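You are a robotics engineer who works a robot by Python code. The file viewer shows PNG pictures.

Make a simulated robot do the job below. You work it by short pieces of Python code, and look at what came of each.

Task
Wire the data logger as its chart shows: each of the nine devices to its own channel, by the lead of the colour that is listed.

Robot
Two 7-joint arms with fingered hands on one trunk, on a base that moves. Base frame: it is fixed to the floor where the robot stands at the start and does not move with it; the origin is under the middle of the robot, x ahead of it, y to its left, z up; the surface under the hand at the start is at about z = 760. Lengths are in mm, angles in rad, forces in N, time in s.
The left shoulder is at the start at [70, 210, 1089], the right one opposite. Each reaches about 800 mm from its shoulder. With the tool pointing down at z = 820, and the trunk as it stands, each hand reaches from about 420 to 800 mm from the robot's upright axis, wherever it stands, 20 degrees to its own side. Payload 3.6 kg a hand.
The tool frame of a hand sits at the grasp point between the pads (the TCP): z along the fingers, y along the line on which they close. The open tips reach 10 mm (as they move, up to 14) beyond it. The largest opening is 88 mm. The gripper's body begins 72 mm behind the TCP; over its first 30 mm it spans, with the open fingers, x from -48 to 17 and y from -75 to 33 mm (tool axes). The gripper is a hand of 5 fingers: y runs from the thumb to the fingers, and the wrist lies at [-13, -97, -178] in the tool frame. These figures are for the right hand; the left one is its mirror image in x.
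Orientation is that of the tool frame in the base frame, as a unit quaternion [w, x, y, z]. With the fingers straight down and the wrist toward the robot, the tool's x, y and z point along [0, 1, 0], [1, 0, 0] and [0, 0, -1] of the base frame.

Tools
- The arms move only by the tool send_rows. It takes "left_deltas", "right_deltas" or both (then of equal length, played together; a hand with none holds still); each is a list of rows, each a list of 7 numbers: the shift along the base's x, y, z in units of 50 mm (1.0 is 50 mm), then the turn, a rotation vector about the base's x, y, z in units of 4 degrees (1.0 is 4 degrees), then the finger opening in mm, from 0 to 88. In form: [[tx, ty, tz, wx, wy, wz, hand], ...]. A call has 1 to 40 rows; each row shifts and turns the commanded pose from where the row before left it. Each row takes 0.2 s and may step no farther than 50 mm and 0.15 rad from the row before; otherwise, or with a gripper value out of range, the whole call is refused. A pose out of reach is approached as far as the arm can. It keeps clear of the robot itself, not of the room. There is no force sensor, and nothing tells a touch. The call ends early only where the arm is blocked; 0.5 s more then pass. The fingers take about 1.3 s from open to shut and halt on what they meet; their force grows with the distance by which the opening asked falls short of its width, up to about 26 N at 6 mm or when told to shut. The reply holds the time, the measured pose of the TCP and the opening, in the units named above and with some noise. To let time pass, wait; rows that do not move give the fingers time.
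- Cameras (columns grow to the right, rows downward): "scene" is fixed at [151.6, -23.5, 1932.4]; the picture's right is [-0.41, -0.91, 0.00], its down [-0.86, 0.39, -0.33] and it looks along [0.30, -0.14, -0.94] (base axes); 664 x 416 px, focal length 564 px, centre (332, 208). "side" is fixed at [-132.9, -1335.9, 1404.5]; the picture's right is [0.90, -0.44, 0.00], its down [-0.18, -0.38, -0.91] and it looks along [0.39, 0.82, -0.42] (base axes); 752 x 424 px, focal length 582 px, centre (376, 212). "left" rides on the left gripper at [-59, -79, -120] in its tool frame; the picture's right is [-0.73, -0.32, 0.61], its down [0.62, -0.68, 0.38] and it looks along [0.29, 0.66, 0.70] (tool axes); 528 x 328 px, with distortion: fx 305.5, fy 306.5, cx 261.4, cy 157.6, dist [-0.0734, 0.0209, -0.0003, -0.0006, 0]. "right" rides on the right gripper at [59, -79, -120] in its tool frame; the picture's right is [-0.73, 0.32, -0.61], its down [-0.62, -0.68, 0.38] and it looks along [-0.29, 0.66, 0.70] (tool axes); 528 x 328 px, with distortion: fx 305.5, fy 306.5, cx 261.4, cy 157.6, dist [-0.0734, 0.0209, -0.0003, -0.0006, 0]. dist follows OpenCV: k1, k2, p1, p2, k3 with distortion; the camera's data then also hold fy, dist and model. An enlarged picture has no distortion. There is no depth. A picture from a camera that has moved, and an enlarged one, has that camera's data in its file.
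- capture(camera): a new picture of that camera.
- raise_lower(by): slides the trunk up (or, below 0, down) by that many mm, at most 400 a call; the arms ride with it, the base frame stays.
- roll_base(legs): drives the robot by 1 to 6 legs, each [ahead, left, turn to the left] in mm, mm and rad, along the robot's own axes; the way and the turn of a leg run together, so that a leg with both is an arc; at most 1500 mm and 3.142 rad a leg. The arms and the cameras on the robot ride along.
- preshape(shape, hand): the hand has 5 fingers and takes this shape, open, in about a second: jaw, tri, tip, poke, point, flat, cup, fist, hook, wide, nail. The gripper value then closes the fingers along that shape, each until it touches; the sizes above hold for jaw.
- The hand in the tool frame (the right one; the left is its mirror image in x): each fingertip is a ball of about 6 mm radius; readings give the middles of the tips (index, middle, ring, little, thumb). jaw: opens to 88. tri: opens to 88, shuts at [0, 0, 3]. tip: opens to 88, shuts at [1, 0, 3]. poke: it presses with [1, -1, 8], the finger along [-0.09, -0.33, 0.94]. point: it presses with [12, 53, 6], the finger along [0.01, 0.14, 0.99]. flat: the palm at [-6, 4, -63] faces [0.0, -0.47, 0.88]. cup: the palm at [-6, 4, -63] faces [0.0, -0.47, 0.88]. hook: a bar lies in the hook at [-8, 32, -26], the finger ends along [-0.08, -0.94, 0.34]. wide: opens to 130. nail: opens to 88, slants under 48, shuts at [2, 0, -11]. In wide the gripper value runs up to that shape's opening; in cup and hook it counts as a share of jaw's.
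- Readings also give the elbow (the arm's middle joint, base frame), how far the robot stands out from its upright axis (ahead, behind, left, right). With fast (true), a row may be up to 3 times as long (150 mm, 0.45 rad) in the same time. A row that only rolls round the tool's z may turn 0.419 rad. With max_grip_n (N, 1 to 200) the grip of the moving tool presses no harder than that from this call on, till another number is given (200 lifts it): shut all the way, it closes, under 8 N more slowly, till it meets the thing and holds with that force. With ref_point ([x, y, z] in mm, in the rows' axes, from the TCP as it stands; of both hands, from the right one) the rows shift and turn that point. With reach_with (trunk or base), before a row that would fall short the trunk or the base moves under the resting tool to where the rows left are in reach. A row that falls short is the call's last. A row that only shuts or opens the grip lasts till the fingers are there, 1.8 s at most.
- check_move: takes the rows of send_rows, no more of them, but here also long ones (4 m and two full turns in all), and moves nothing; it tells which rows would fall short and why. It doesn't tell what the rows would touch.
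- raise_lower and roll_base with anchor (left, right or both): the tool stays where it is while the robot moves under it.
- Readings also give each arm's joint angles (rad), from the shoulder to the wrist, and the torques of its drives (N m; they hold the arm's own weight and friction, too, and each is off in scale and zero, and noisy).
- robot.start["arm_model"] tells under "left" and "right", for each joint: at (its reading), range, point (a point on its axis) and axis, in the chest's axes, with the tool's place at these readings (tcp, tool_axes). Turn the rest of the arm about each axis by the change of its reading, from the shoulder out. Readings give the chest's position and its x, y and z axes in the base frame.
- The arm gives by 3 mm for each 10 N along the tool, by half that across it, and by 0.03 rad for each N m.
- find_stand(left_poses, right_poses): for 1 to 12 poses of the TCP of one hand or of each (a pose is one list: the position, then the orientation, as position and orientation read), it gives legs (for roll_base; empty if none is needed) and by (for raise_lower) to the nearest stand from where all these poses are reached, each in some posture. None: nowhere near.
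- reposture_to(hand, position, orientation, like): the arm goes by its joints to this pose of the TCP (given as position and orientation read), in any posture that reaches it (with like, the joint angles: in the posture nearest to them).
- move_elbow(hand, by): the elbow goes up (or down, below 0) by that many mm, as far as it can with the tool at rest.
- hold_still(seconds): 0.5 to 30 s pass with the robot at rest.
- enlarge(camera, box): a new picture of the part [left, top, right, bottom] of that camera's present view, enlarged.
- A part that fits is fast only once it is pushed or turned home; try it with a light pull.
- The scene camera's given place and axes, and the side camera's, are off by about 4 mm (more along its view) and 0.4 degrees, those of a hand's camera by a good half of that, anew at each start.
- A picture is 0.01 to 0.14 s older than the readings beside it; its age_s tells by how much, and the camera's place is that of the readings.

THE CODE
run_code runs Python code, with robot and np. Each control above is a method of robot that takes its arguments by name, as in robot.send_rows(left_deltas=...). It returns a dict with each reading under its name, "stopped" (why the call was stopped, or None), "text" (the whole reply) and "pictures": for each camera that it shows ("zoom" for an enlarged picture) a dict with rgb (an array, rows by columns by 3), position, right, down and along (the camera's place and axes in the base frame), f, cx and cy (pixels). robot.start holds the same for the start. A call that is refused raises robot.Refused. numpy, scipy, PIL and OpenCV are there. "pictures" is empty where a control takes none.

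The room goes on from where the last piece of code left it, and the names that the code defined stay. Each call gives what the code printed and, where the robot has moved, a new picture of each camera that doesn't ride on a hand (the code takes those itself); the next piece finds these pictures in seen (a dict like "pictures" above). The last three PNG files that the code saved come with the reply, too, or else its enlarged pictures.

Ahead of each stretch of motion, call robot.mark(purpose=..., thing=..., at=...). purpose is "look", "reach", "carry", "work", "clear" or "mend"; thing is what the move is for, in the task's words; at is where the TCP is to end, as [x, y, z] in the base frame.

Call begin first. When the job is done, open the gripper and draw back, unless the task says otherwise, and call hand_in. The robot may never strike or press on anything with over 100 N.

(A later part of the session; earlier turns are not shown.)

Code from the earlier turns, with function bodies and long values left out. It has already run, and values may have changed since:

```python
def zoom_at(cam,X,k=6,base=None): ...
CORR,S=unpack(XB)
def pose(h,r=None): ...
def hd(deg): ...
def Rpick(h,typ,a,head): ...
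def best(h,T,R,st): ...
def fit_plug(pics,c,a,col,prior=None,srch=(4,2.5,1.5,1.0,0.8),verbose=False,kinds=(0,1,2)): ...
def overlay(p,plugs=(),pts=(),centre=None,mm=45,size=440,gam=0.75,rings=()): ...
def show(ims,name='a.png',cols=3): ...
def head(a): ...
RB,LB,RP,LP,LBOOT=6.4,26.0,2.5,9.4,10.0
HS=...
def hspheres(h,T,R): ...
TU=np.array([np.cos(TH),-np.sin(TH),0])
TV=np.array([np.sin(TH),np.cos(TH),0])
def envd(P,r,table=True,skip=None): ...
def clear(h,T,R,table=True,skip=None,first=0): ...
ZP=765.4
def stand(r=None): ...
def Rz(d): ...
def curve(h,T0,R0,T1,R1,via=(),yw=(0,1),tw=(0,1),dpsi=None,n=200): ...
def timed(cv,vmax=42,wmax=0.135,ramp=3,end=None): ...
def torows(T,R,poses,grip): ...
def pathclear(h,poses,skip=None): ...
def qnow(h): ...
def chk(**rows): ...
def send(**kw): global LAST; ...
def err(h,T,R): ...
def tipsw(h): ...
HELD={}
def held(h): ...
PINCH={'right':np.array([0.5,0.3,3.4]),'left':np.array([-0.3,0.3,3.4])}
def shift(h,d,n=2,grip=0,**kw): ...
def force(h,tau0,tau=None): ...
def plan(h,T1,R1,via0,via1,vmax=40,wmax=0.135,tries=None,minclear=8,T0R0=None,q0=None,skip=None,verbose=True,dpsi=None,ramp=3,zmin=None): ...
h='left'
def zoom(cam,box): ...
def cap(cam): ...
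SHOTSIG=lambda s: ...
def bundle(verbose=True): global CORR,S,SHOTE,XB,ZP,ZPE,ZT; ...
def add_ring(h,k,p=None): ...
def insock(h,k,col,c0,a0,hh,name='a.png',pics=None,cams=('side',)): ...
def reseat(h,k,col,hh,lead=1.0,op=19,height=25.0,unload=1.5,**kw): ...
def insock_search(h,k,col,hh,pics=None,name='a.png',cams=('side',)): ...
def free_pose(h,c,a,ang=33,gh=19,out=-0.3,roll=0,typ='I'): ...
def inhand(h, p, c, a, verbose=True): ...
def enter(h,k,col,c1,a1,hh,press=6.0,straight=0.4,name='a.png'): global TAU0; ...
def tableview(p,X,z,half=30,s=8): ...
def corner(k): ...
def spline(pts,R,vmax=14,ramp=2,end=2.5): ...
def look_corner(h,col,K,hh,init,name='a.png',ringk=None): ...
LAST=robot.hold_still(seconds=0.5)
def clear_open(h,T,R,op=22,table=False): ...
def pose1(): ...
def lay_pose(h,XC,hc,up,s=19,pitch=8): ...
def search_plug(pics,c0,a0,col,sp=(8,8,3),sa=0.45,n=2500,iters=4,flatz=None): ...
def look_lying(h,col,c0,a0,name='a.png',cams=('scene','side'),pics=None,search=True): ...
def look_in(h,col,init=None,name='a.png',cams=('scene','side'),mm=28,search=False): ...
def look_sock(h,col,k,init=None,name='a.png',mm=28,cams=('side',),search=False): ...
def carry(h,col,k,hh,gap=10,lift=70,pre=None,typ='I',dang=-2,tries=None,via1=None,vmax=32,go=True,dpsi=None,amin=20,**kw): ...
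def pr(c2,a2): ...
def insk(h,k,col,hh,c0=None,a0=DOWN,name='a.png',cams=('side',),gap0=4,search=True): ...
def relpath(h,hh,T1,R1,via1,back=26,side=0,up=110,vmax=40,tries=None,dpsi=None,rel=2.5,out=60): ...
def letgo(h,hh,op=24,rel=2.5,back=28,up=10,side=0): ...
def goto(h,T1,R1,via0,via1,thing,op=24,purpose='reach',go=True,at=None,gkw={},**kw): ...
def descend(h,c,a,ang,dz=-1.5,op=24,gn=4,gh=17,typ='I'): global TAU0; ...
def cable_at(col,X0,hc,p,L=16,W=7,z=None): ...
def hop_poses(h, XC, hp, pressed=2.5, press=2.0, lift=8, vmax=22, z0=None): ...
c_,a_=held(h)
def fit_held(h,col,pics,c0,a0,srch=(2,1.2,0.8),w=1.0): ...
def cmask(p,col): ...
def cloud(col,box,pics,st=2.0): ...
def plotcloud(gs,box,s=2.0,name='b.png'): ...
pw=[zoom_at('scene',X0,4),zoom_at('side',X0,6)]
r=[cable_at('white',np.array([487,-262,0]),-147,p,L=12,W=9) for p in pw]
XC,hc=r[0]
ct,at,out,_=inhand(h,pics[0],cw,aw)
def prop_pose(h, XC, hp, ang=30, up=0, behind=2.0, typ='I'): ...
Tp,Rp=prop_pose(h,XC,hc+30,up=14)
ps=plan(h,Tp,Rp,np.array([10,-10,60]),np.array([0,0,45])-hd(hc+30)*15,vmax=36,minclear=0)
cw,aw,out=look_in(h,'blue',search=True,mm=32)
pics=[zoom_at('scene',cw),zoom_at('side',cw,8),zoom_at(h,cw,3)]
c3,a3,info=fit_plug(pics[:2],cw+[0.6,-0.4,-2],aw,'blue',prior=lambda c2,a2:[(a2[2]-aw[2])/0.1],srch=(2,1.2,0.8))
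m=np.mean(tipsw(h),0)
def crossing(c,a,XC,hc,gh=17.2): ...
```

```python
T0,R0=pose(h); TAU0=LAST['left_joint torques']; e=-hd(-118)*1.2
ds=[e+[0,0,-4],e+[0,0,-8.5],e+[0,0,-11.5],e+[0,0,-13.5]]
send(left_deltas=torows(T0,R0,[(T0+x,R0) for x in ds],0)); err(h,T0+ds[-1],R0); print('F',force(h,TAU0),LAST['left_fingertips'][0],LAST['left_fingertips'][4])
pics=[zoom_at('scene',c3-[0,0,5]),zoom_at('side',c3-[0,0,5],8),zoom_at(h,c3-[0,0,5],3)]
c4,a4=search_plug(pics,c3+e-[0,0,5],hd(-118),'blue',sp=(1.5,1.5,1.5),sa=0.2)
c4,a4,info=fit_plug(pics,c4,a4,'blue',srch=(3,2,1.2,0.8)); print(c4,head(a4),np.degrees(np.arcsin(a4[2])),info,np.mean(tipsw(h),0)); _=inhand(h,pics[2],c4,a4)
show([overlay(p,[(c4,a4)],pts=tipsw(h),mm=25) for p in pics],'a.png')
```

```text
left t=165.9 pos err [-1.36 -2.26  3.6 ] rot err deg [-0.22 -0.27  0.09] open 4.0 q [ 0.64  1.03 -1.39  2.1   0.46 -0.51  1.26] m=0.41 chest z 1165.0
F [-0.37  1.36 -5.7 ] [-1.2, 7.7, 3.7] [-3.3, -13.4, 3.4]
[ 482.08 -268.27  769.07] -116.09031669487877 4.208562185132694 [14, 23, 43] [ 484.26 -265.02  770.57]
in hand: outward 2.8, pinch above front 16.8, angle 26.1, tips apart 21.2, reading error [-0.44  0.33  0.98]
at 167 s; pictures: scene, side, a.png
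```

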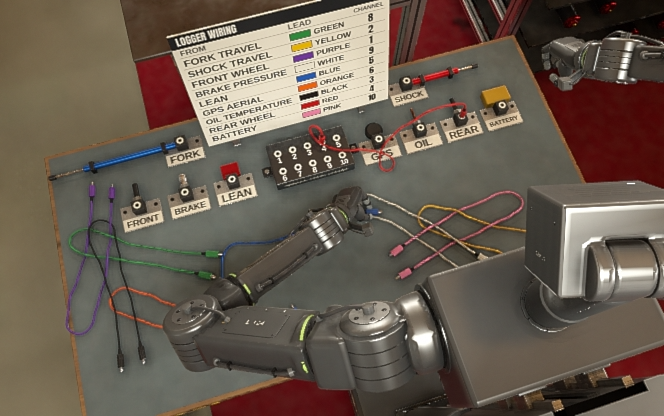

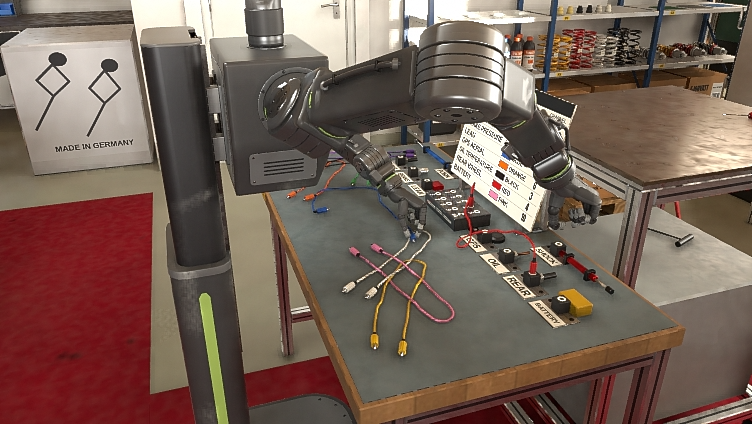

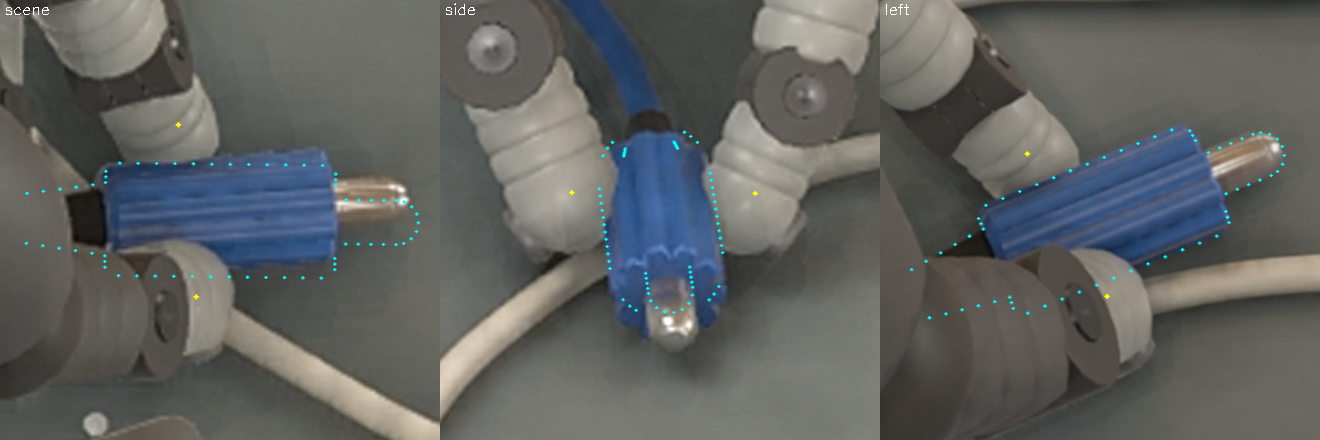

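```python
c4,a4=search_plug(pics[:2],c4+[1.5,0,0],hd(-115),'blue',sp=(1.5,1.5,1.5),sa=0.2)
c4,a4,info=fit_plug(pics[:2],c4,a4,'blue',srch=(3,2,1.2,0.8)); print(c4,head(a4),np.degrees(np.arcsin(a4[2])),info,np.mean(tipsw(h),0))
v=c4-pics[2]['position']; v/=np.linalg.norm(v)
ch,ah,i2=fit_plug(pics[2:],c4,a4,'blue',prior=lambda c2,a2:[((c2-c4)@v)/0.3,((a2-a4)@v)/0.01],srch=(4,3,2,1.2,0.8)); print(ch,i2); _=inhand(h,pics[2],ch,ah)
show([overlay(p,[(c4,a4)],pts=tipsw(h),mm=25) for p in pics[:2]]+[overlay(pics[2],[(ch,ah)],pts=tipsw(h),mm=25)],'a.png')
```

```text
[ 482.23 -268.14  767.45] -115.81356269502841 -1.616285474283199 [13, 38] [ 484.26 -265.02  770.57]
[ 482.69 -268.95  767.89] [44]
in hand: outward 2.4, pinch above front 17.2, angle 30.6, tips apart 21.2, reading error [ 0.11 -0.09 -0.25]
at 167 s; pictures: a.png
```

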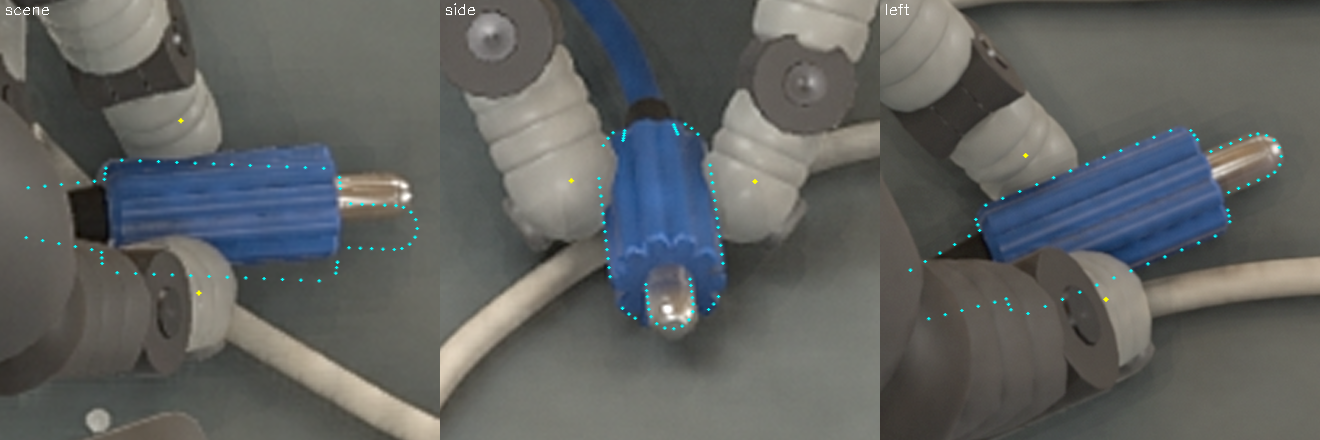

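```python
pics=[zoom_at('scene',c4),zoom_at('side',c4,8),zoom_at(h,c4,3)]
c5,a5=search_plug(pics[:2],c4+[1,0,1],hd(-113),'blue',sp=(2,2,2.5),sa=0.3)
c5,a5,info=fit_plug(pics[:2],c5,a5,'blue',srch=(3,2,1.2,0.8)); print(c5,head(a5),np.degrees(np.arcsin(a5[2])),info,np.mean(tipsw(h),0))
show([overlay(p,[(c5,a5)],pts=tipsw(h),mm=25) for p in pics],'a.png')
```

```text
[ 482.85 -267.35  766.61] -113.37152199503086 2.3222194040290467 [34, 41] [ 484.26 -265.02  770.57]
at 167 s; pictures: a.png
```

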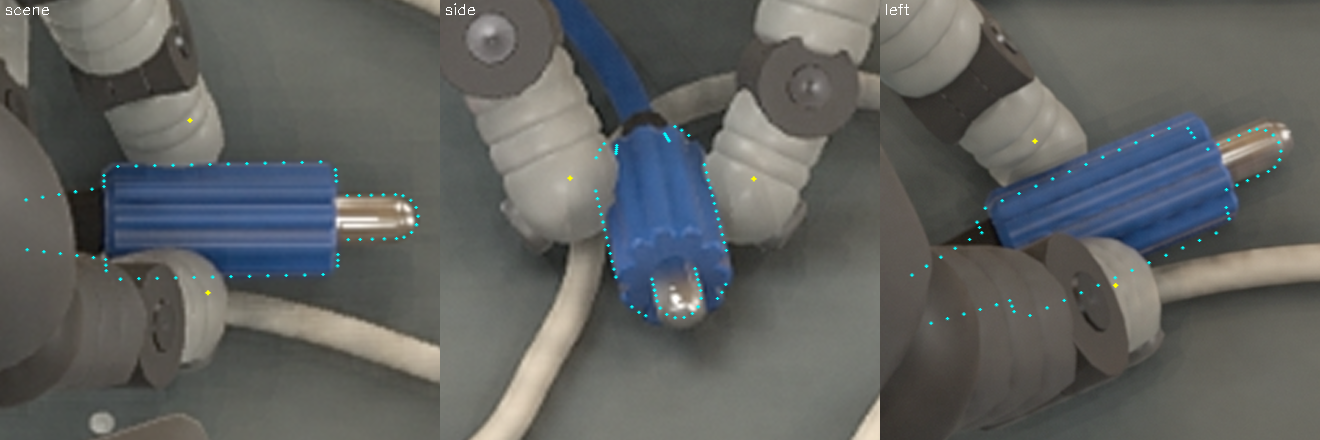

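```python
print(TU,TV)
L0=(S['1']+S['10'])/2; print(L0)
def lg(u,v,z=794.1): return np.r_[L0[:2],z]+np.r_[TU[:2],0]*u+np.r_[TV[:2],0]*v
C={'fr':lg(-50,-92),'fl':lg(-50,92),'br':lg(50,-92),'bl':lg(50,92)}
ims=[]
for k in ('fr','fl','br'):
    for cam in ('scene','side'):
        p=zoom_at(cam,C[k],8); ims.append(overlay(p,[],pts=[C[k]+np.r_[TU[:2],0]*u+np.r_[TV[:2],0]*v for u in (-5,0,5) for v in (-5,0,5)],centre=C[k],mm=22,size=440))
show(ims,'a.png')
```

```text
[ 0.99 -0.12  0.  ] [0.12 0.99 0.  ]
[ 653.65 -193.3   794.09]
at 167 s; pictures: a.png
```

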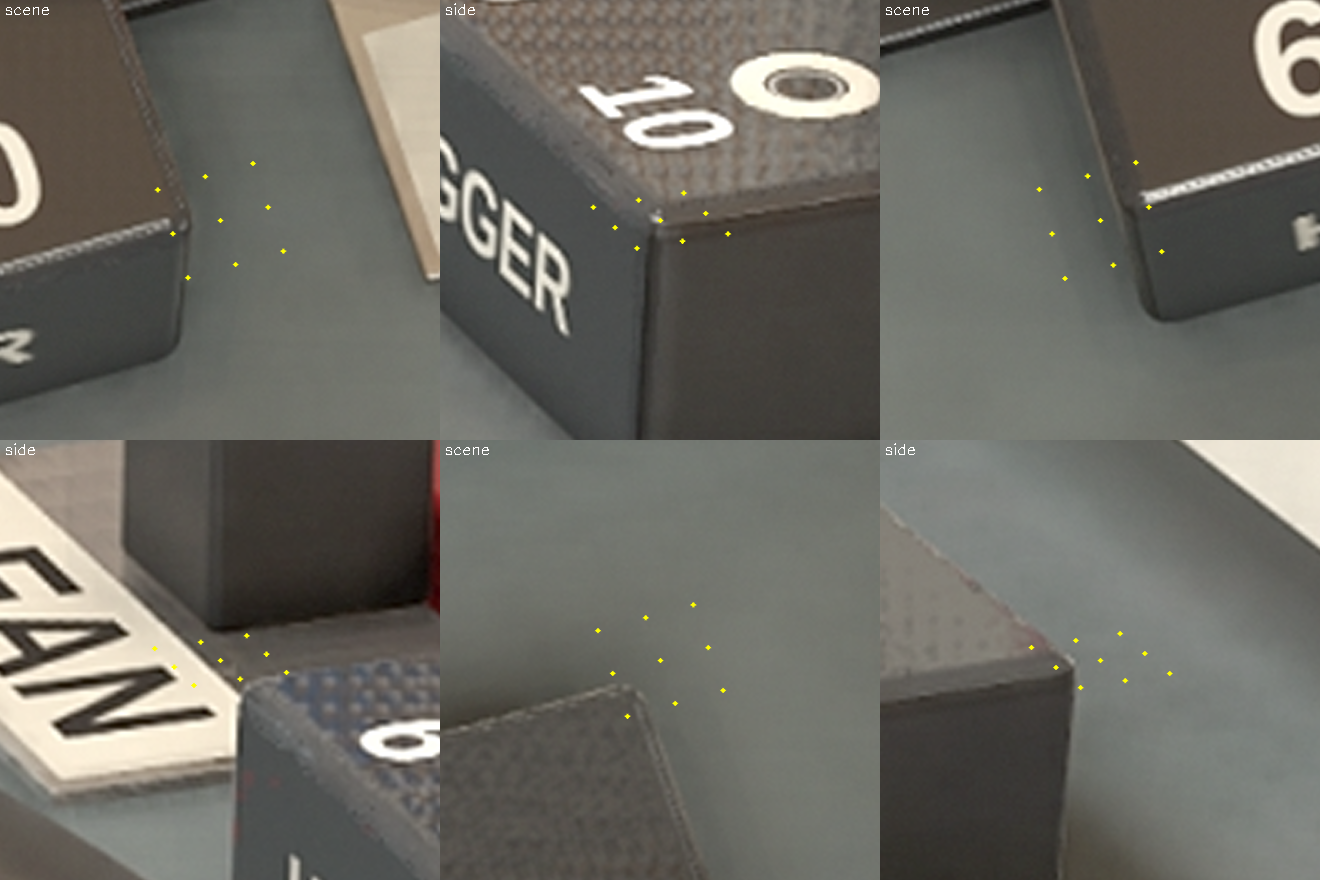

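```python
CORN={'fr':(lg(-48.8,-88.5),-142.1,-1),'fl':(lg(-48.8,88.5),-52.1,1)}   # corner, plug heading, +1: front of the plug is over the top
v=c5-pics[2]['position']; v/=np.linalg.norm(v)
ch,ah,i2=fit_plug(pics[2:],c5,a5,'blue',prior=lambda c2,a2:[((c2-c5)@v)/0.3,((a2-a5)@v)/0.01],srch=(4,3,2,1.2,0.8)); ct,at,out,_=inhand(h,pics[2],ch,ah); HELD[h]=(ct,at)
def corner_pose(h,cn,out,inside=2.5,hp=None,typ='I',ang=None):
    C,hp0,s=cn; hp=hp0 if hp is None else hp; ct,at=HELD[h]; ang=ang or np.degrees(np.arctan2(at[2],abs(at[0])))
    R=Rpick(h,typ,ang,hp); R=Rz(hp-head(R@at))@R; f=np.array(LAST[h+'_fingertips']); m=(f[0]+f[4])/2
    return C+hd(hp0)*s*inside+[0,0,6.4+out]-R@m,R
Tc,Rc=corner_pose(h,CORN['fr'],-2)
P,r=hspheres(h,Tc,Rc); dd=envd(P,r)
for k in dd: j=np.argsort(dd[k])[:5]; print(k,[(int(i),round(dd[k][i],1)) for i in j])
print(HS.round(0).tolist()); print(best(h,Tc,Rc,stand()))
```

```text
in hand: outward 2.4, pinch above front 17.1, angle 28.8, tips apart 21.2, reading error [ 0.45 -0.34 -1.01]
table [(7, np.float64(31.3)), (0, np.float64(32.1)), (8, np.float64(37.3)), (1, np.float64(37.5)), (25, np.float64(42.0))]
chart [(28, np.float64(56.0)), (27, np.float64(56.5)), (24, np.float64(56.9)), (23, np.float64(65.1)), (22, np.float64(67.9))]
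logger [(7, np.float64(-0.5)), (0, np.float64(1.7)), (8, np.float64(4.6)), (1, np.float64(6.6)), (25, np.float64(8.0))]
dev [(2, np.float64(45.7)), (1, np.float64(46.3)), (3, np.float64(47.5)), (0, np.float64(48.1)), (4, np.float64(51.1))]
plug 4 [(28, np.float64(10.6)), (29, np.float64(11.7)), (27, np.float64(15.5)), (24, np.float64(23.0)), (25, np.float64(23.5))]
plug rear [(4, np.float64(242.9)), (3, np.float64(244.4)), (2, np.float64(247.1)), (1, np.float64(249.8)), (5, np.float64(251.0))]
[[1.0, 12.0, 3.0, 6.0], [2.0, 17.0, -3.0, 6.0], [3.0, 22.0, -10.0, 7.0], [5.0, 28.0, -19.0, 7.0], [6.0, 33.0, -28.0, 8.0], [8.0, 29.0, -45.0, 8.0], [10.0, 24.0, -65.0, 11.0], [0.0, -13.0, 3.0, 6.0], [0.0, -18.0, -5.0, 8.0], [0.0, -23.0, -14.0, 8.0], [1.0, -29.0, -30.0, 9.0], [2.0, -35.0, -45.0, 11.0], [0.0, -42.0, -70.0, 14.0], [0.0, -48.0, -92.0, 18.0], [-8.0, 30.0, -30.0, 7.0], [-8.0, 12.0, -22.0, 6.0], [-8.0, -3.0, -32.0, 6.0], [-8.0, 26.0, -50.0, 8.0], [-8.0, 24.0, -70.0, 10.0], [-23.0, 27.0, -30.0, 7.0], [-22.0, 8.0, -25.0, 6.0], [-21.0, -7.0, -38.0, 6.0], [-23.0, 25.0, -50.0, 8.0], [-23.0, 24.0, -68.0, 10.0], [-40.0, 27.0, -34.0, 6.0], [-37.0, 10.0, -29.0, 6.0], [-31.0, -5.0, -37.0, 6.0], [-40.0, 25.0, -50.0, 7.0], [-39.0, 22.0, -66.0, 9.0], [-35.0, 0.0, -78.0, 13.0], [-10.0, 0.0, -85.0, 16.0], [5.0, 0.0, -85.0, 14.0], [-30.0, -25.0, -95.0, 16.0], [-13.0, -40.0, -105.0, 30.0], [-13.0, -58.0, -126.0, 45.0], [-13.0, -97.0, -178.0, 58.0], [63.0, -89.0, -131.0, 17.0], [38.0, -78.0, -128.0, 11.0]]
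0.8238141408740662
at 167 s; pictures: none, as the robot has not moved
```

```python
Tc,Rc=corner_pose(h,CORN['fr'],9)
T0,R0=pose(h); ps=timed(curve(h,T0-[0,0,3],R0,Tc,Rc,via=[T0+[10,0,60],Tc+[-15,-5,25]]),vmax=32,ramp=2,end=3)
rows=torows(T0-[0,0,3],R0,ps,0); print(len(rows),chk(left_deltas=rows),pathclear(h,ps[1:]))
send(left_deltas=rows); err(h,Tc,Rc); print(LAST['left_fingertips'][0],LAST['left_fingertips'][4])
def look3(h,col,init=None,name='a.png',pts=[],mm=26,sp=2.0,cams=('scene','side'),flatp=0.15,search=True):
    c,a=init or held(h); ph=zoom_at(h,c,3); pf=[zoom_at(cm,c,8 if cm=='side' else 6) for cm in cams]; ph['w']=0.35; a0=a.copy()
    if search: c,a=search_plug(pf+[ph],c,a,col,sp=(sp,sp,sp),sa=0.2)
    cw,aw,i1=fit_plug(pf+[ph],c,a,col,prior=lambda c2,a2:list((a2-a0)/flatp),srch=(3,2,1.2,0.8)); ph['w']=1
    v=cw-ph['position']; v/=np.linalg.norm(v)
    ch,ah,i2=fit_plug([ph],cw,aw,col,prior=lambda c2,a2:[((c2-cw)@v)/0.3,((a2-aw)@v)/0.01],srch=(4,3,2,1.2,0.8))
    ct,at,out,dh3=inhand(h,ph,ch,ah); HELD[h]=(ct,at); m=np.mean(tipsw(h),0)
    print(i1,i2,'world',cw,'head %.1f pitch %.1f'%(head(aw),np.degrees(np.arcsin(aw[2]))),'tips',m)
    show([overlay(ph,[(ch,ah)],pts=tipsw(h)+pts,mm=mm)]+[overlay(p,[(cw,aw)],pts=tipsw(h)+pts,mm=mm) for p in pf],name); return cw,aw,out
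cw,aw,out=look3(h,'blue',pts=[CORN['fr'][0]])
```

```text
7 every row is in reach (9.0, 'logger', 7, 5)
left t=169.0 pos err [-2.05  4.4   0.17] rot err deg [-0.04 -0.17  0.23] open 4.7 q [ 1.1   0.82 -1.54  1.57  1.9  -0.65 -0.22] m=0.76 chest z 1164.7
[-0.6, 7.0, 4.2] [0.4, -14.0, 2.6]
in hand: outward 2.8, pinch above front 18.6, angle 30.3, tips apart 21.1, reading error [ 0.59 -1.06 -2.22]
[33, 32, 23] [28] world [ 591.74 -271.4   803.5 ] head -140.9 pitch -1.7 tips [ 595.29 -267.41  808.76]
at 171 s; pictures: scene, side, a.png
```

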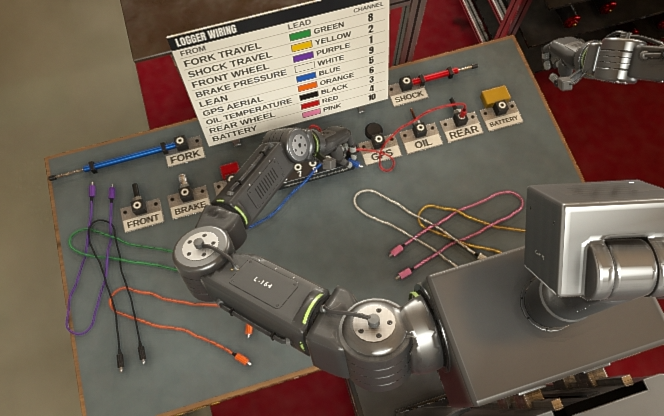

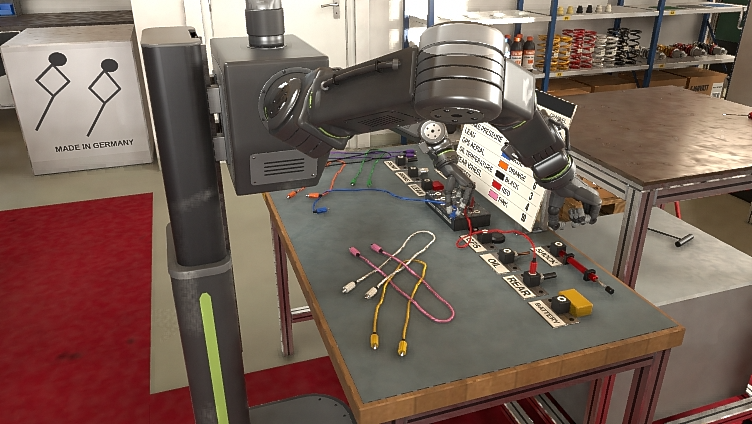

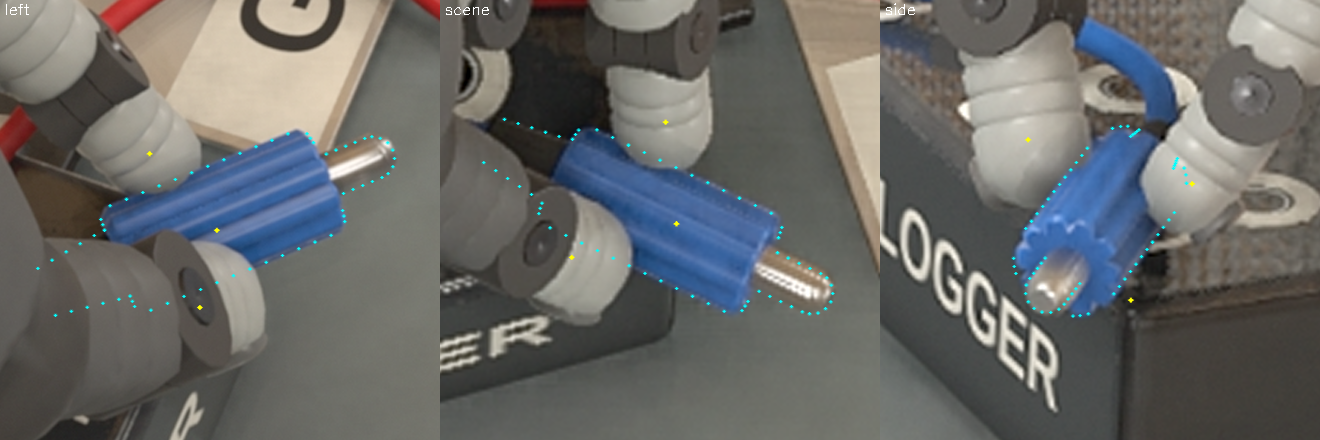

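```python
def press_corner(h,col,cn,cw,aw,out_now,out_to=-2.0,inside=2.5,extra=1.0,name='a.png'):
    global TAU0
    C,hp0,s=cn; T0,R0=pose(h); TAU0=LAST[h+'_joint torques']; ct,at=HELD[h]; f=np.array(LAST[h+'_fingertips']); gh=LB/2+(ct-(f[0]+f[4])/2)@at
    G=cw-aw*(gh-LB/2); e=C+hd(hp0)*s*inside+[0,0,6.4]-G; dz=e[2]-(out_now-out_to)-extra; print('shift',e,'dz',dz)
    zs=[min(e[2]*0.4,-0.5),e[2]-0.5,(e[2]+dz)/2-0.5,dz]; ds=[np.r_[e[:2]*w,z] for w,z in zip((0.85,1,1,1),zs)]
    send(**{h+'_deltas':torows(T0,R0,[(T0+x,R0) for x in ds],0)}); err(h,T0+ds[-1],R0); print('F',force(h,TAU0),LAST[h+'_fingertips'][0],LAST[h+'_fingertips'][4])
    return look3(h,col,init=(cw+e,hd(head(aw))),pts=[C],name=name,sp=1.2)
cw,aw,out=press_corner(h,'blue',CORN['fr'],cw,aw,4.0)
```

```text
shift [ 0.15 -5.61 -3.17] dz -10.16689013428595
left t=174.3 pos err [ 2.25 -0.49  8.27] rot err deg [0. 0. 0.] open 4.7 q [ 1.09  0.79 -1.53  1.54  1.89 -0.65 -0.22] m=0.76 chest z 1164.9
F [  2.71  -6.33 -24.31] [-1.5, 1.0, 2.1] [-2.7, -9.7, 1.6]
in hand: outward 10.1, pinch above front 22.6, angle 18.4, tips apart 10.8, reading error [ 0.18 -0.39 -0.78]
[13, 47, 12] [11] world [ 588.56 -280.89  799.81] head -127.8 pitch 13.7 tips [ 596.37 -273.46  809.18]
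at 174 s; pictures: scene, side, a.png
```

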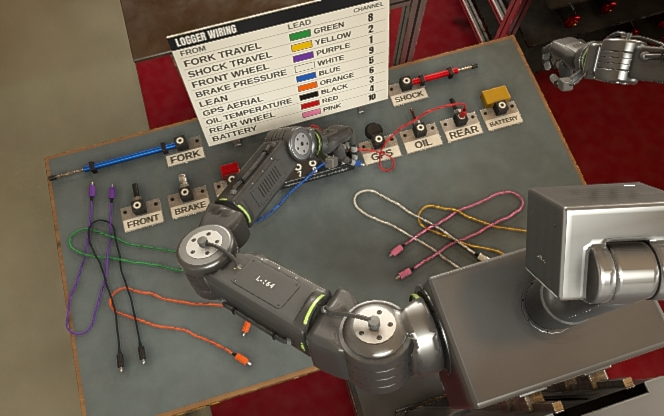

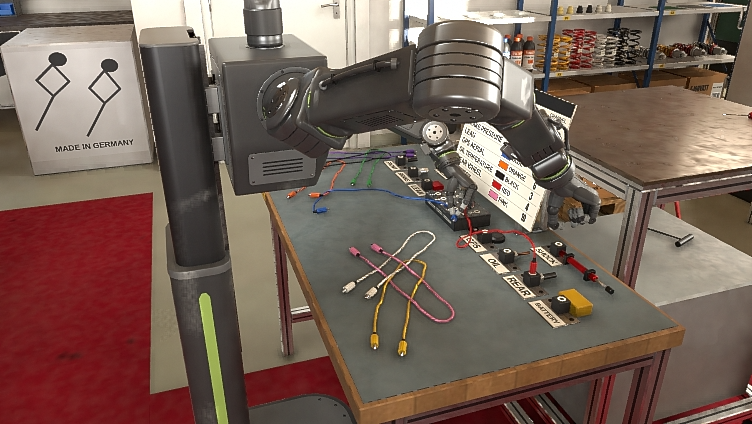

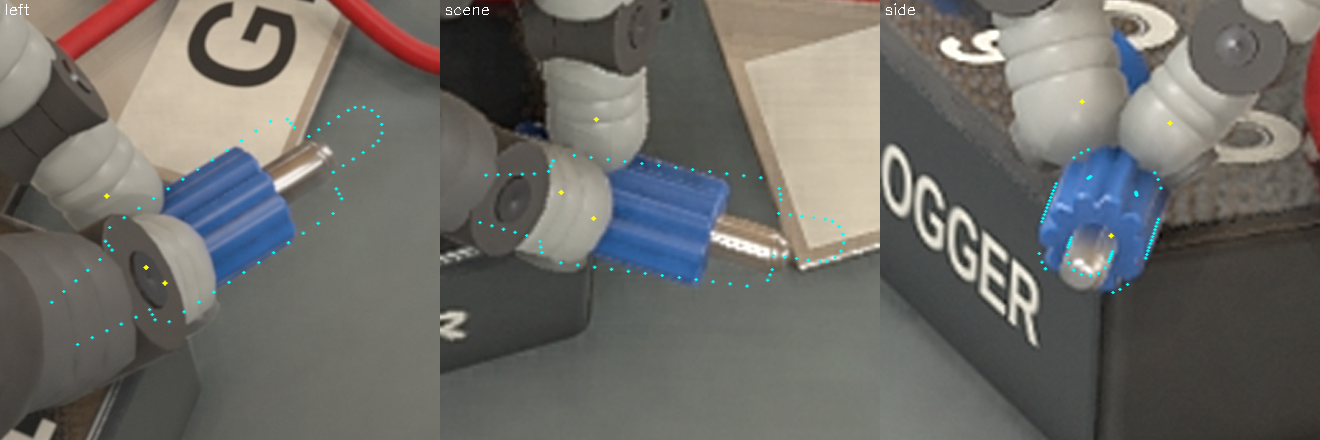

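```python
c0=np.array([593.,-276.5,800.3]); pics=[zoom_at('scene',c0),zoom_at('side',c0,8),zoom_at(h,c0,3)]; pics[2]['w']=0.4
c5,a5,info=fit_plug(pics,c0,hd(-135),'blue',prior=lambda c2,a2:[(c2[2]-800.3)/0.7,a2[2]/0.08],srch=(3,2,1.2,0.8)); m=np.mean(tipsw(h),0); C=CORN['fr'][0]
print(c5,head(a5),np.degrees(np.arcsin(a5[2])),info,'tips',m,'above front',LB/2+(c5-m)@a5,'corner behind centre',(c5-C)@a5,'lateral',np.cross(a5,C-c5)[2],np.cross(a5,m-c5)[2])
show([overlay(p,[(c5,a5)],pts=tipsw(h)+[C],mm=25) for p in pics],'a.png')
```

```text
[ 592.94 -276.3   800.05] -131.9205880083635 -1.1107166683865841 [29, 37, 16] tips [ 596.37 -273.46  809.18] above front 17.57628441360909 corner behind centre 1.6747717711910783 lateral 0.11397032166340693 0.6559897481112826
at 174 s; pictures: a.png
```

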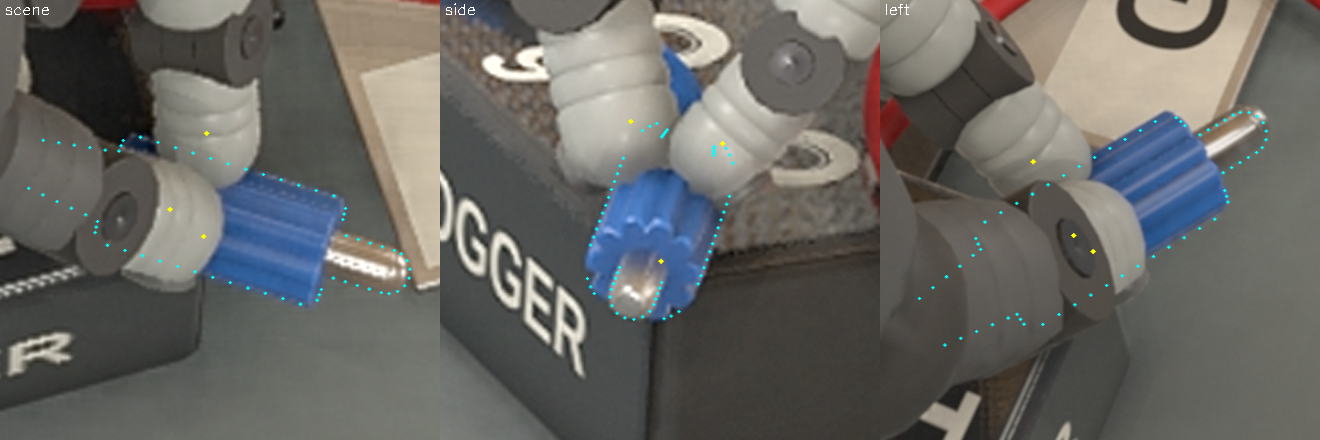

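```python
robot.mark(purpose='mend',thing='blue plug (pinch it deeper)',at=(C+[2,2,6]).round(0).tolist())
send(left_deltas=[[0,0,0,0,0,0,7.5],[0,0,0,0,0,0,7.5]],max_grip_n=5); print(LAST['time'],LAST['left_gripper_width'],'F',force(h,TAU0),LAST['left_fingertips'][0],LAST['left_fingertips'][4])
pics=[zoom_at('scene',c0),zoom_at('side',c0,8),zoom_at(h,c0,3)]; pics[2]['w']=0.4
c5,a5,info=fit_plug(pics,c5,a5,'blue',prior=lambda c2,a2:[(c2[2]-800.3)/1.0,a2[2]/0.15],srch=(3,2,1.2,0.8)); m=np.mean(tipsw(h),0)
print(c5,head(a5),np.degrees(np.arcsin(a5[2])),info,'tips',m); _=inhand(h,pics[2],c5,a5)
show([overlay(p,[(c5,a5)],pts=tipsw(h)+[C],mm=25) for p in pics],'a.png')
```

```text
175.1 8.0 F [  1.22  -7.39 -23.14] [-2.1, 1.2, 1.1] [-3.4, -10.4, 2.2]
[ 592.78 -276.26  799.89] -131.21050878789316 -0.8143187062107711 [30, 38, 18] tips [ 596.34 -274.37  807.16]
in hand: outward 10.2, pinch above front 17.5, angle 29.4, tips apart 11.7, reading error [-0.75  1.39  2.98]
at 175 s; pictures: scene, side, a.png
```

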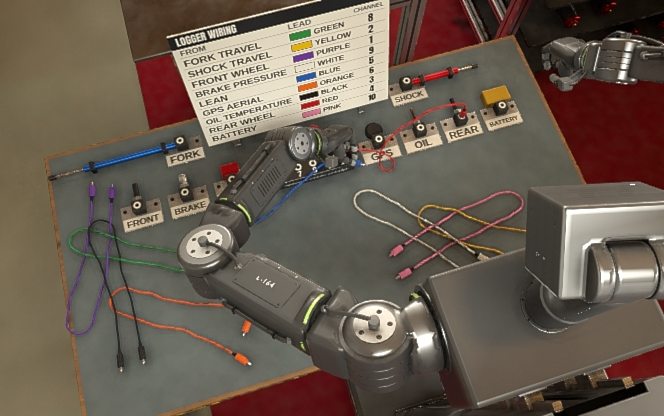

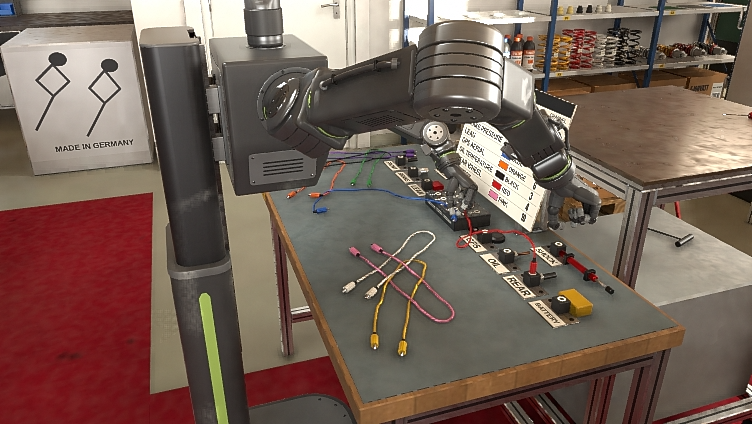

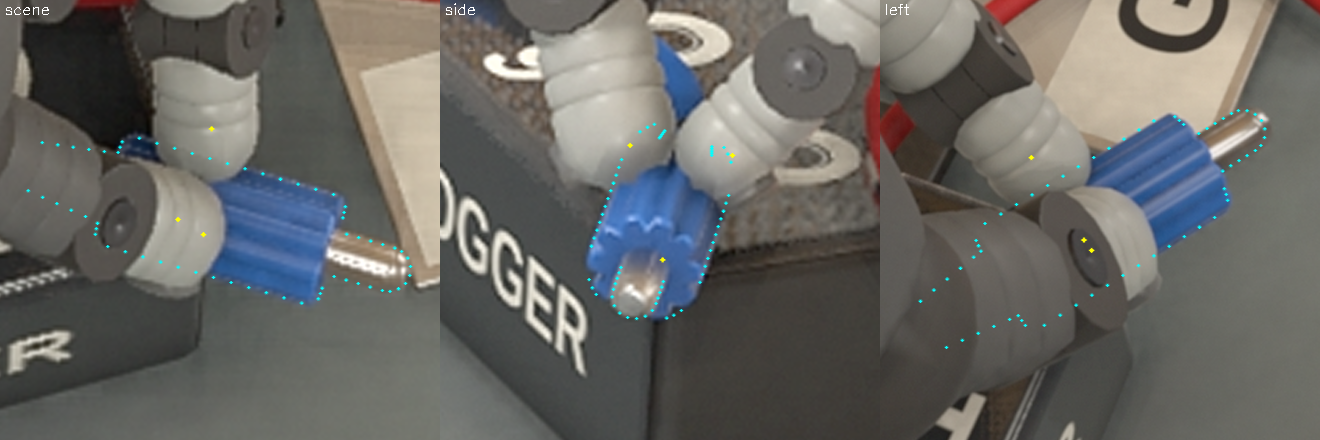

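```python
T0,R0=pose(h); zs=[5,8,8,5,2,0,0]; op=[12.5]*6+[0]
send(left_deltas=torows(T0,R0,[(T0+[0,0,z],R0) for z in zs],op),max_grip_n=4); print(LAST['time'],LAST['left_gripper_width'],'F',force(h,TAU0),LAST['left_fingertips'][0],LAST['left_fingertips'][4])
pics=[zoom_at('scene',c0),zoom_at('side',c0,8),zoom_at(h,c0,3)]; pics[2]['w']=0.4
c5,a5=search_plug(pics,c5,a5,'blue',sp=(2,2,1.5),sa=0.2,n=1200)
c5,a5,info=fit_plug(pics,c5,a5,'blue',srch=(3,2,1.2,0.8)); m=np.mean(tipsw(h),0)
print(c5,head(a5),np.degrees(np.arcsin(a5[2])),info,'tips',m); _=inhand(h,pics[2],c5,a5)
show([overlay(p,[(c5,a5)],pts=tipsw(h)+[C],mm=25) for p in pics],'a.png')
```

```text
177.5 12.6 F [-0.45 -0.41 -1.59] [-1.6, 8.8, 3.1] [-1.1, -14.2, 2.1]
[ 595.97 -277.74  799.95] -123.6215311160295 0.11325667664923135 [34, 44, 40] tips [ 597.02 -274.88  799.06]
in hand: outward -2.2, pinch above front 15.6, angle 28.4, tips apart 23.0, reading error [ 0.4  -0.67 -1.35]
at 178 s; pictures: scene, side, a.png
```

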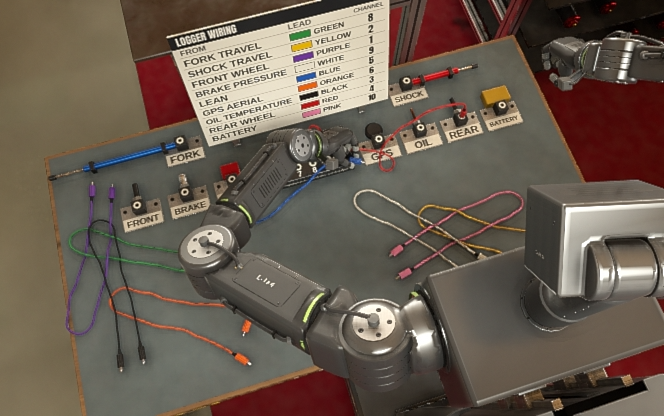

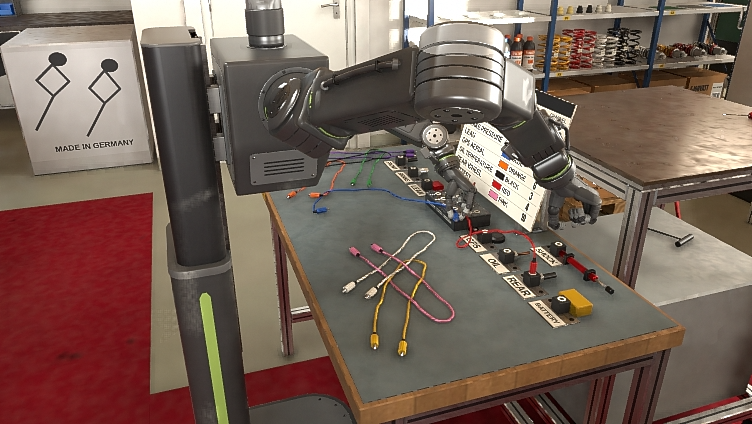

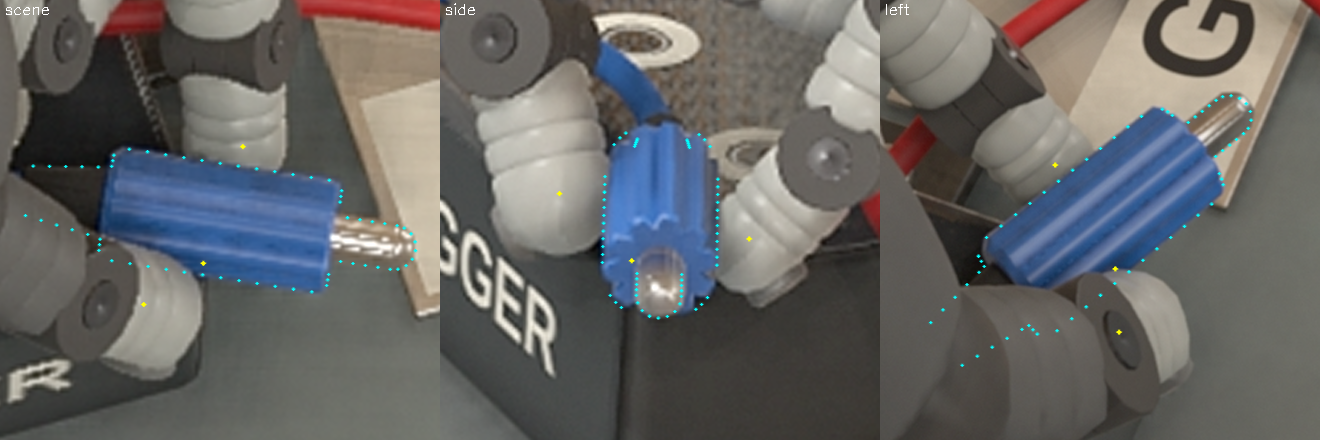

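```python
send(left_deltas=[[0,0,0,0,0,0,0]]*2,max_grip_n=6); print(LAST['time'],LAST['left_gripper_width'],'F',force(h,TAU0),LAST['left_fingertips'][0],LAST['left_fingertips'][4])
pics=[zoom_at('scene',c0),zoom_at('side',c0,8),zoom_at(h,c0,3)]; pics[2]['w']=0.4
c5,a5=search_plug(pics,c5,a5,'blue',sp=(2,2,1.5),sa=0.2,n=1200)
c5,a5,info=fit_plug(pics,c5,a5,'blue',srch=(3,2,1.2,0.8)); m=np.mean(tipsw(h),0)
print(c5,head(a5),np.degrees(np.arcsin(a5[2])),info,'tips',m); _=inhand(h,pics[2],c5,a5)
show([overlay(p,[(c5,a5)],pts=tipsw(h)+[C],mm=25) for p in pics],'a.png')
```

```text
178.4 11.8 F [ 0.02 -0.92 -2.57] [-1.6, 8.8, 3.1] [-2.6, -14.2, 2.0]
[ 595.82 -278.06  799.99] -123.80037887707284 -0.16369724146270268 [33, 46, 38] tips [ 596.42 -275.37  799.36]
in hand: outward -2.5, pinch above front 15.1, angle 28.7, tips apart 23.0, reading error [ 0.56 -0.95 -1.89]
at 179 s; pictures: scene, side, a.png
```

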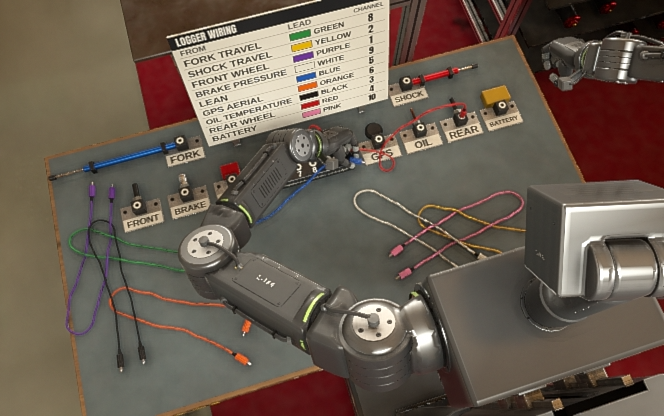

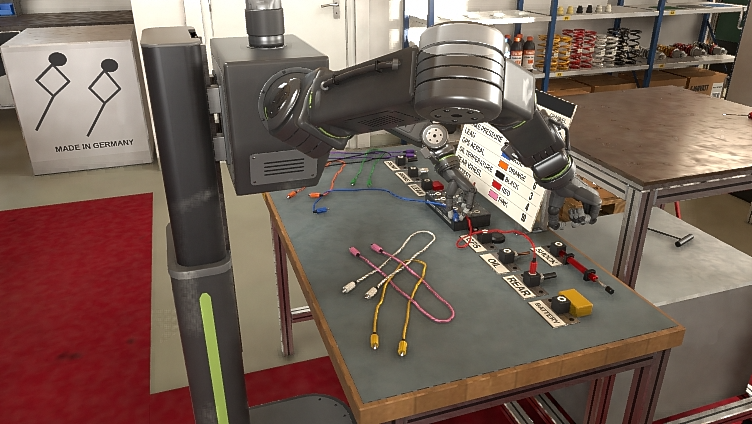

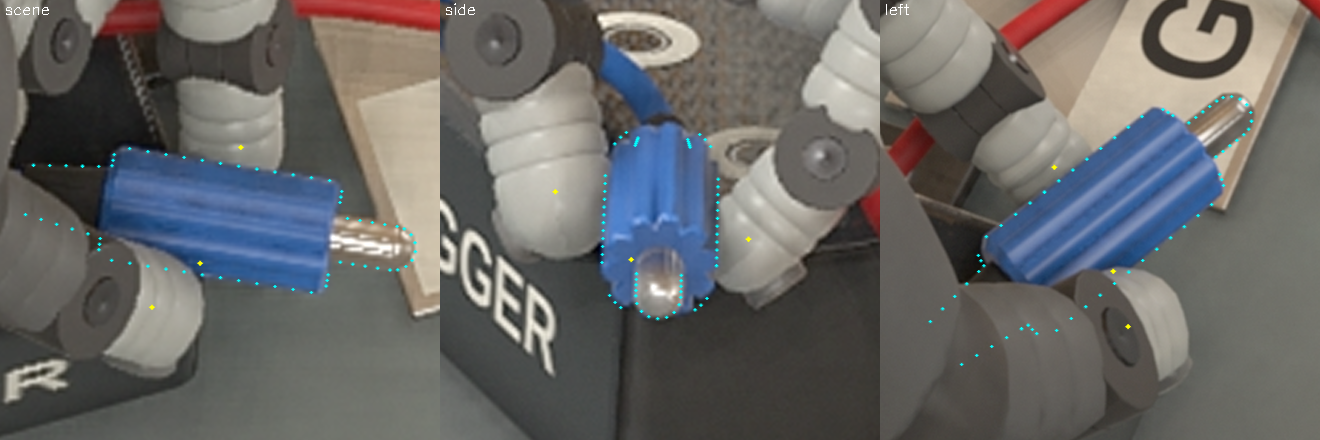

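```python
T0,R0=pose(h); m=np.mean(tipsw(h),0); ps=[]
for s in (0.3,0.75,1.0,1.0,1.0):
    Rr=Rz(14*s); ps.append((m+Rr@(T0-m)+s*np.array([0.2,0.9,0.3]),Rr@R0))
send(left_deltas=torows(T0,R0,ps,0),max_grip_n=5); print(LAST['time'],LAST['left_gripper_width'],'F',force(h,TAU0),LAST['left_fingertips'][0],LAST['left_fingertips'][4])
pics=[zoom_at('scene',c0),zoom_at('side',c0,8),zoom_at(h,c0,3)]; pics[2]['w']=0.4
c5,a5,info=fit_plug(pics,c5,a5,'blue',srch=(4,3,2,1.2,0.8)); m=np.mean(tipsw(h),0)
print(c5,head(a5),np.degrees(np.arcsin(a5[2])),info,'tips',m); ct,at,out,_=inhand(h,pics[2],c5,a5); print(at)
show([overlay(p,[(c5,a5)],pts=tipsw(h)+[C],mm=25) for p in pics],'a.png')
```

```text
179.7 11.7 F [ 2.19  0.1  -3.17] [-1.6, 8.8, 3.1] [-2.2, -12.9, 1.7]
[ 596.44 -277.97  800.06] -115.25363968116257 -0.5168561941520655 [35, 42, 6] tips [ 595.24 -275.54  798.62]
in hand: outward -5.3, pinch above front 13.9, angle 29.2, tips apart 21.8, reading error [ 1.58 -1.59 -3.83]
[-0.85  0.22  0.48]
at 180 s; pictures: scene, side, a.png
```

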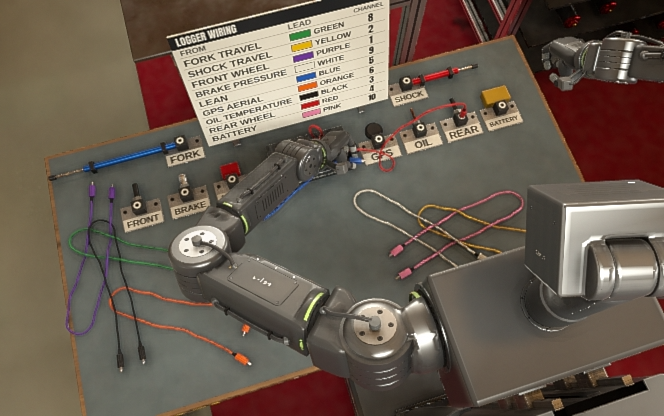

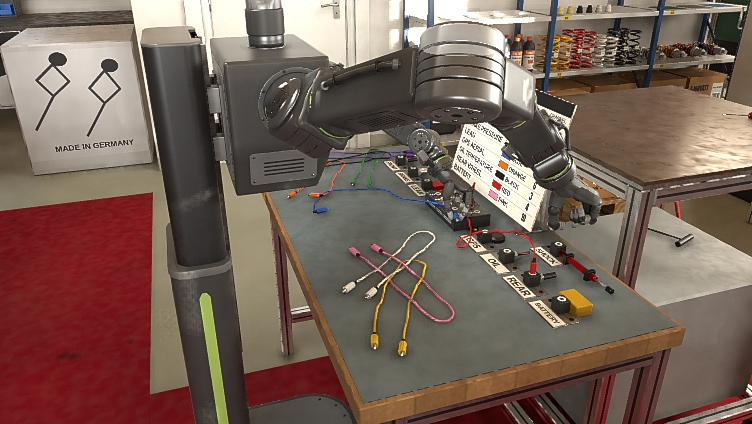

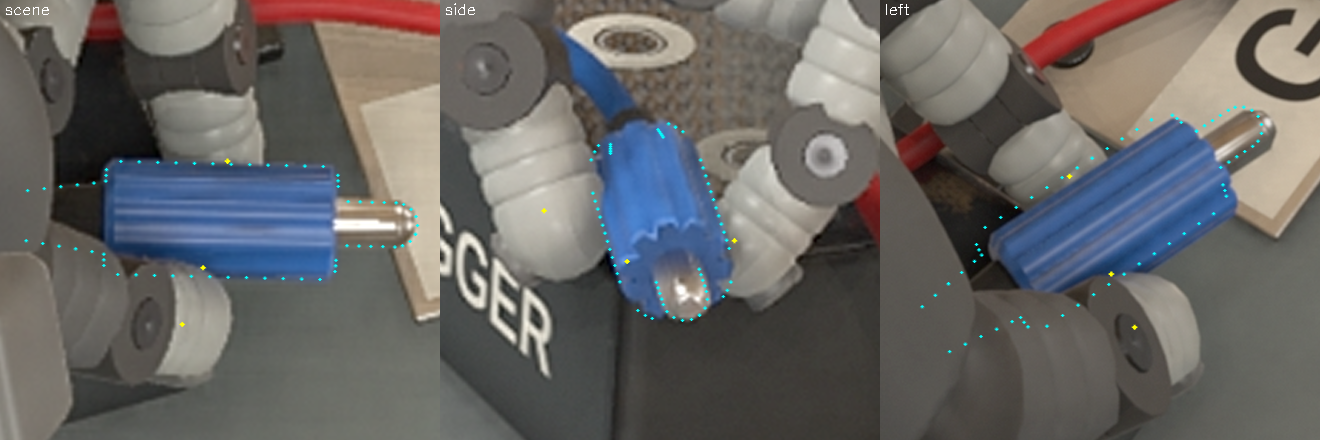

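```python
robot.mark(purpose='carry',thing='blue plug to channel 5',at=(S['5']+[0,0,18]).round(0).tolist())
HELD[h]=(ct,at); shift(h,[0,0,8],n=2); print(LAST['time'],LAST['left_gripper_width'])
cw,aw,out=look3(h,'blue',init=(c5+[0,0,8],a5),sp=1.5); print(HELD[h][1])
```

```text
left t=180.6 pos err [ 2.   1.9 -0.7] rot err deg [0. 0. 0.] open 11.7 q [ 1.18  0.86 -1.7   1.7   1.57 -0.43  0.3 ] m=0.82 chest z 1165.0
[-1.6, 8.8, 3.1] [-2.2, -12.9, 1.7] [16.7, 1.57, 5.72, 1.61, 0.15, 0.19, 0.03]
180.6 11.7
in hand: outward -2.7, pinch above front 14.9, angle 25.8, tips apart 21.8, reading error [ 0.16 -0.16 -0.4 ]
[35, 37, 4] [41] world [ 596.83 -276.8   808.9 ] head -115.5 pitch 2.5 tips [ 597.24 -273.64  805.92]
[-0.88  0.22  0.42]
at 181 s; pictures: scene, side, a.png
```

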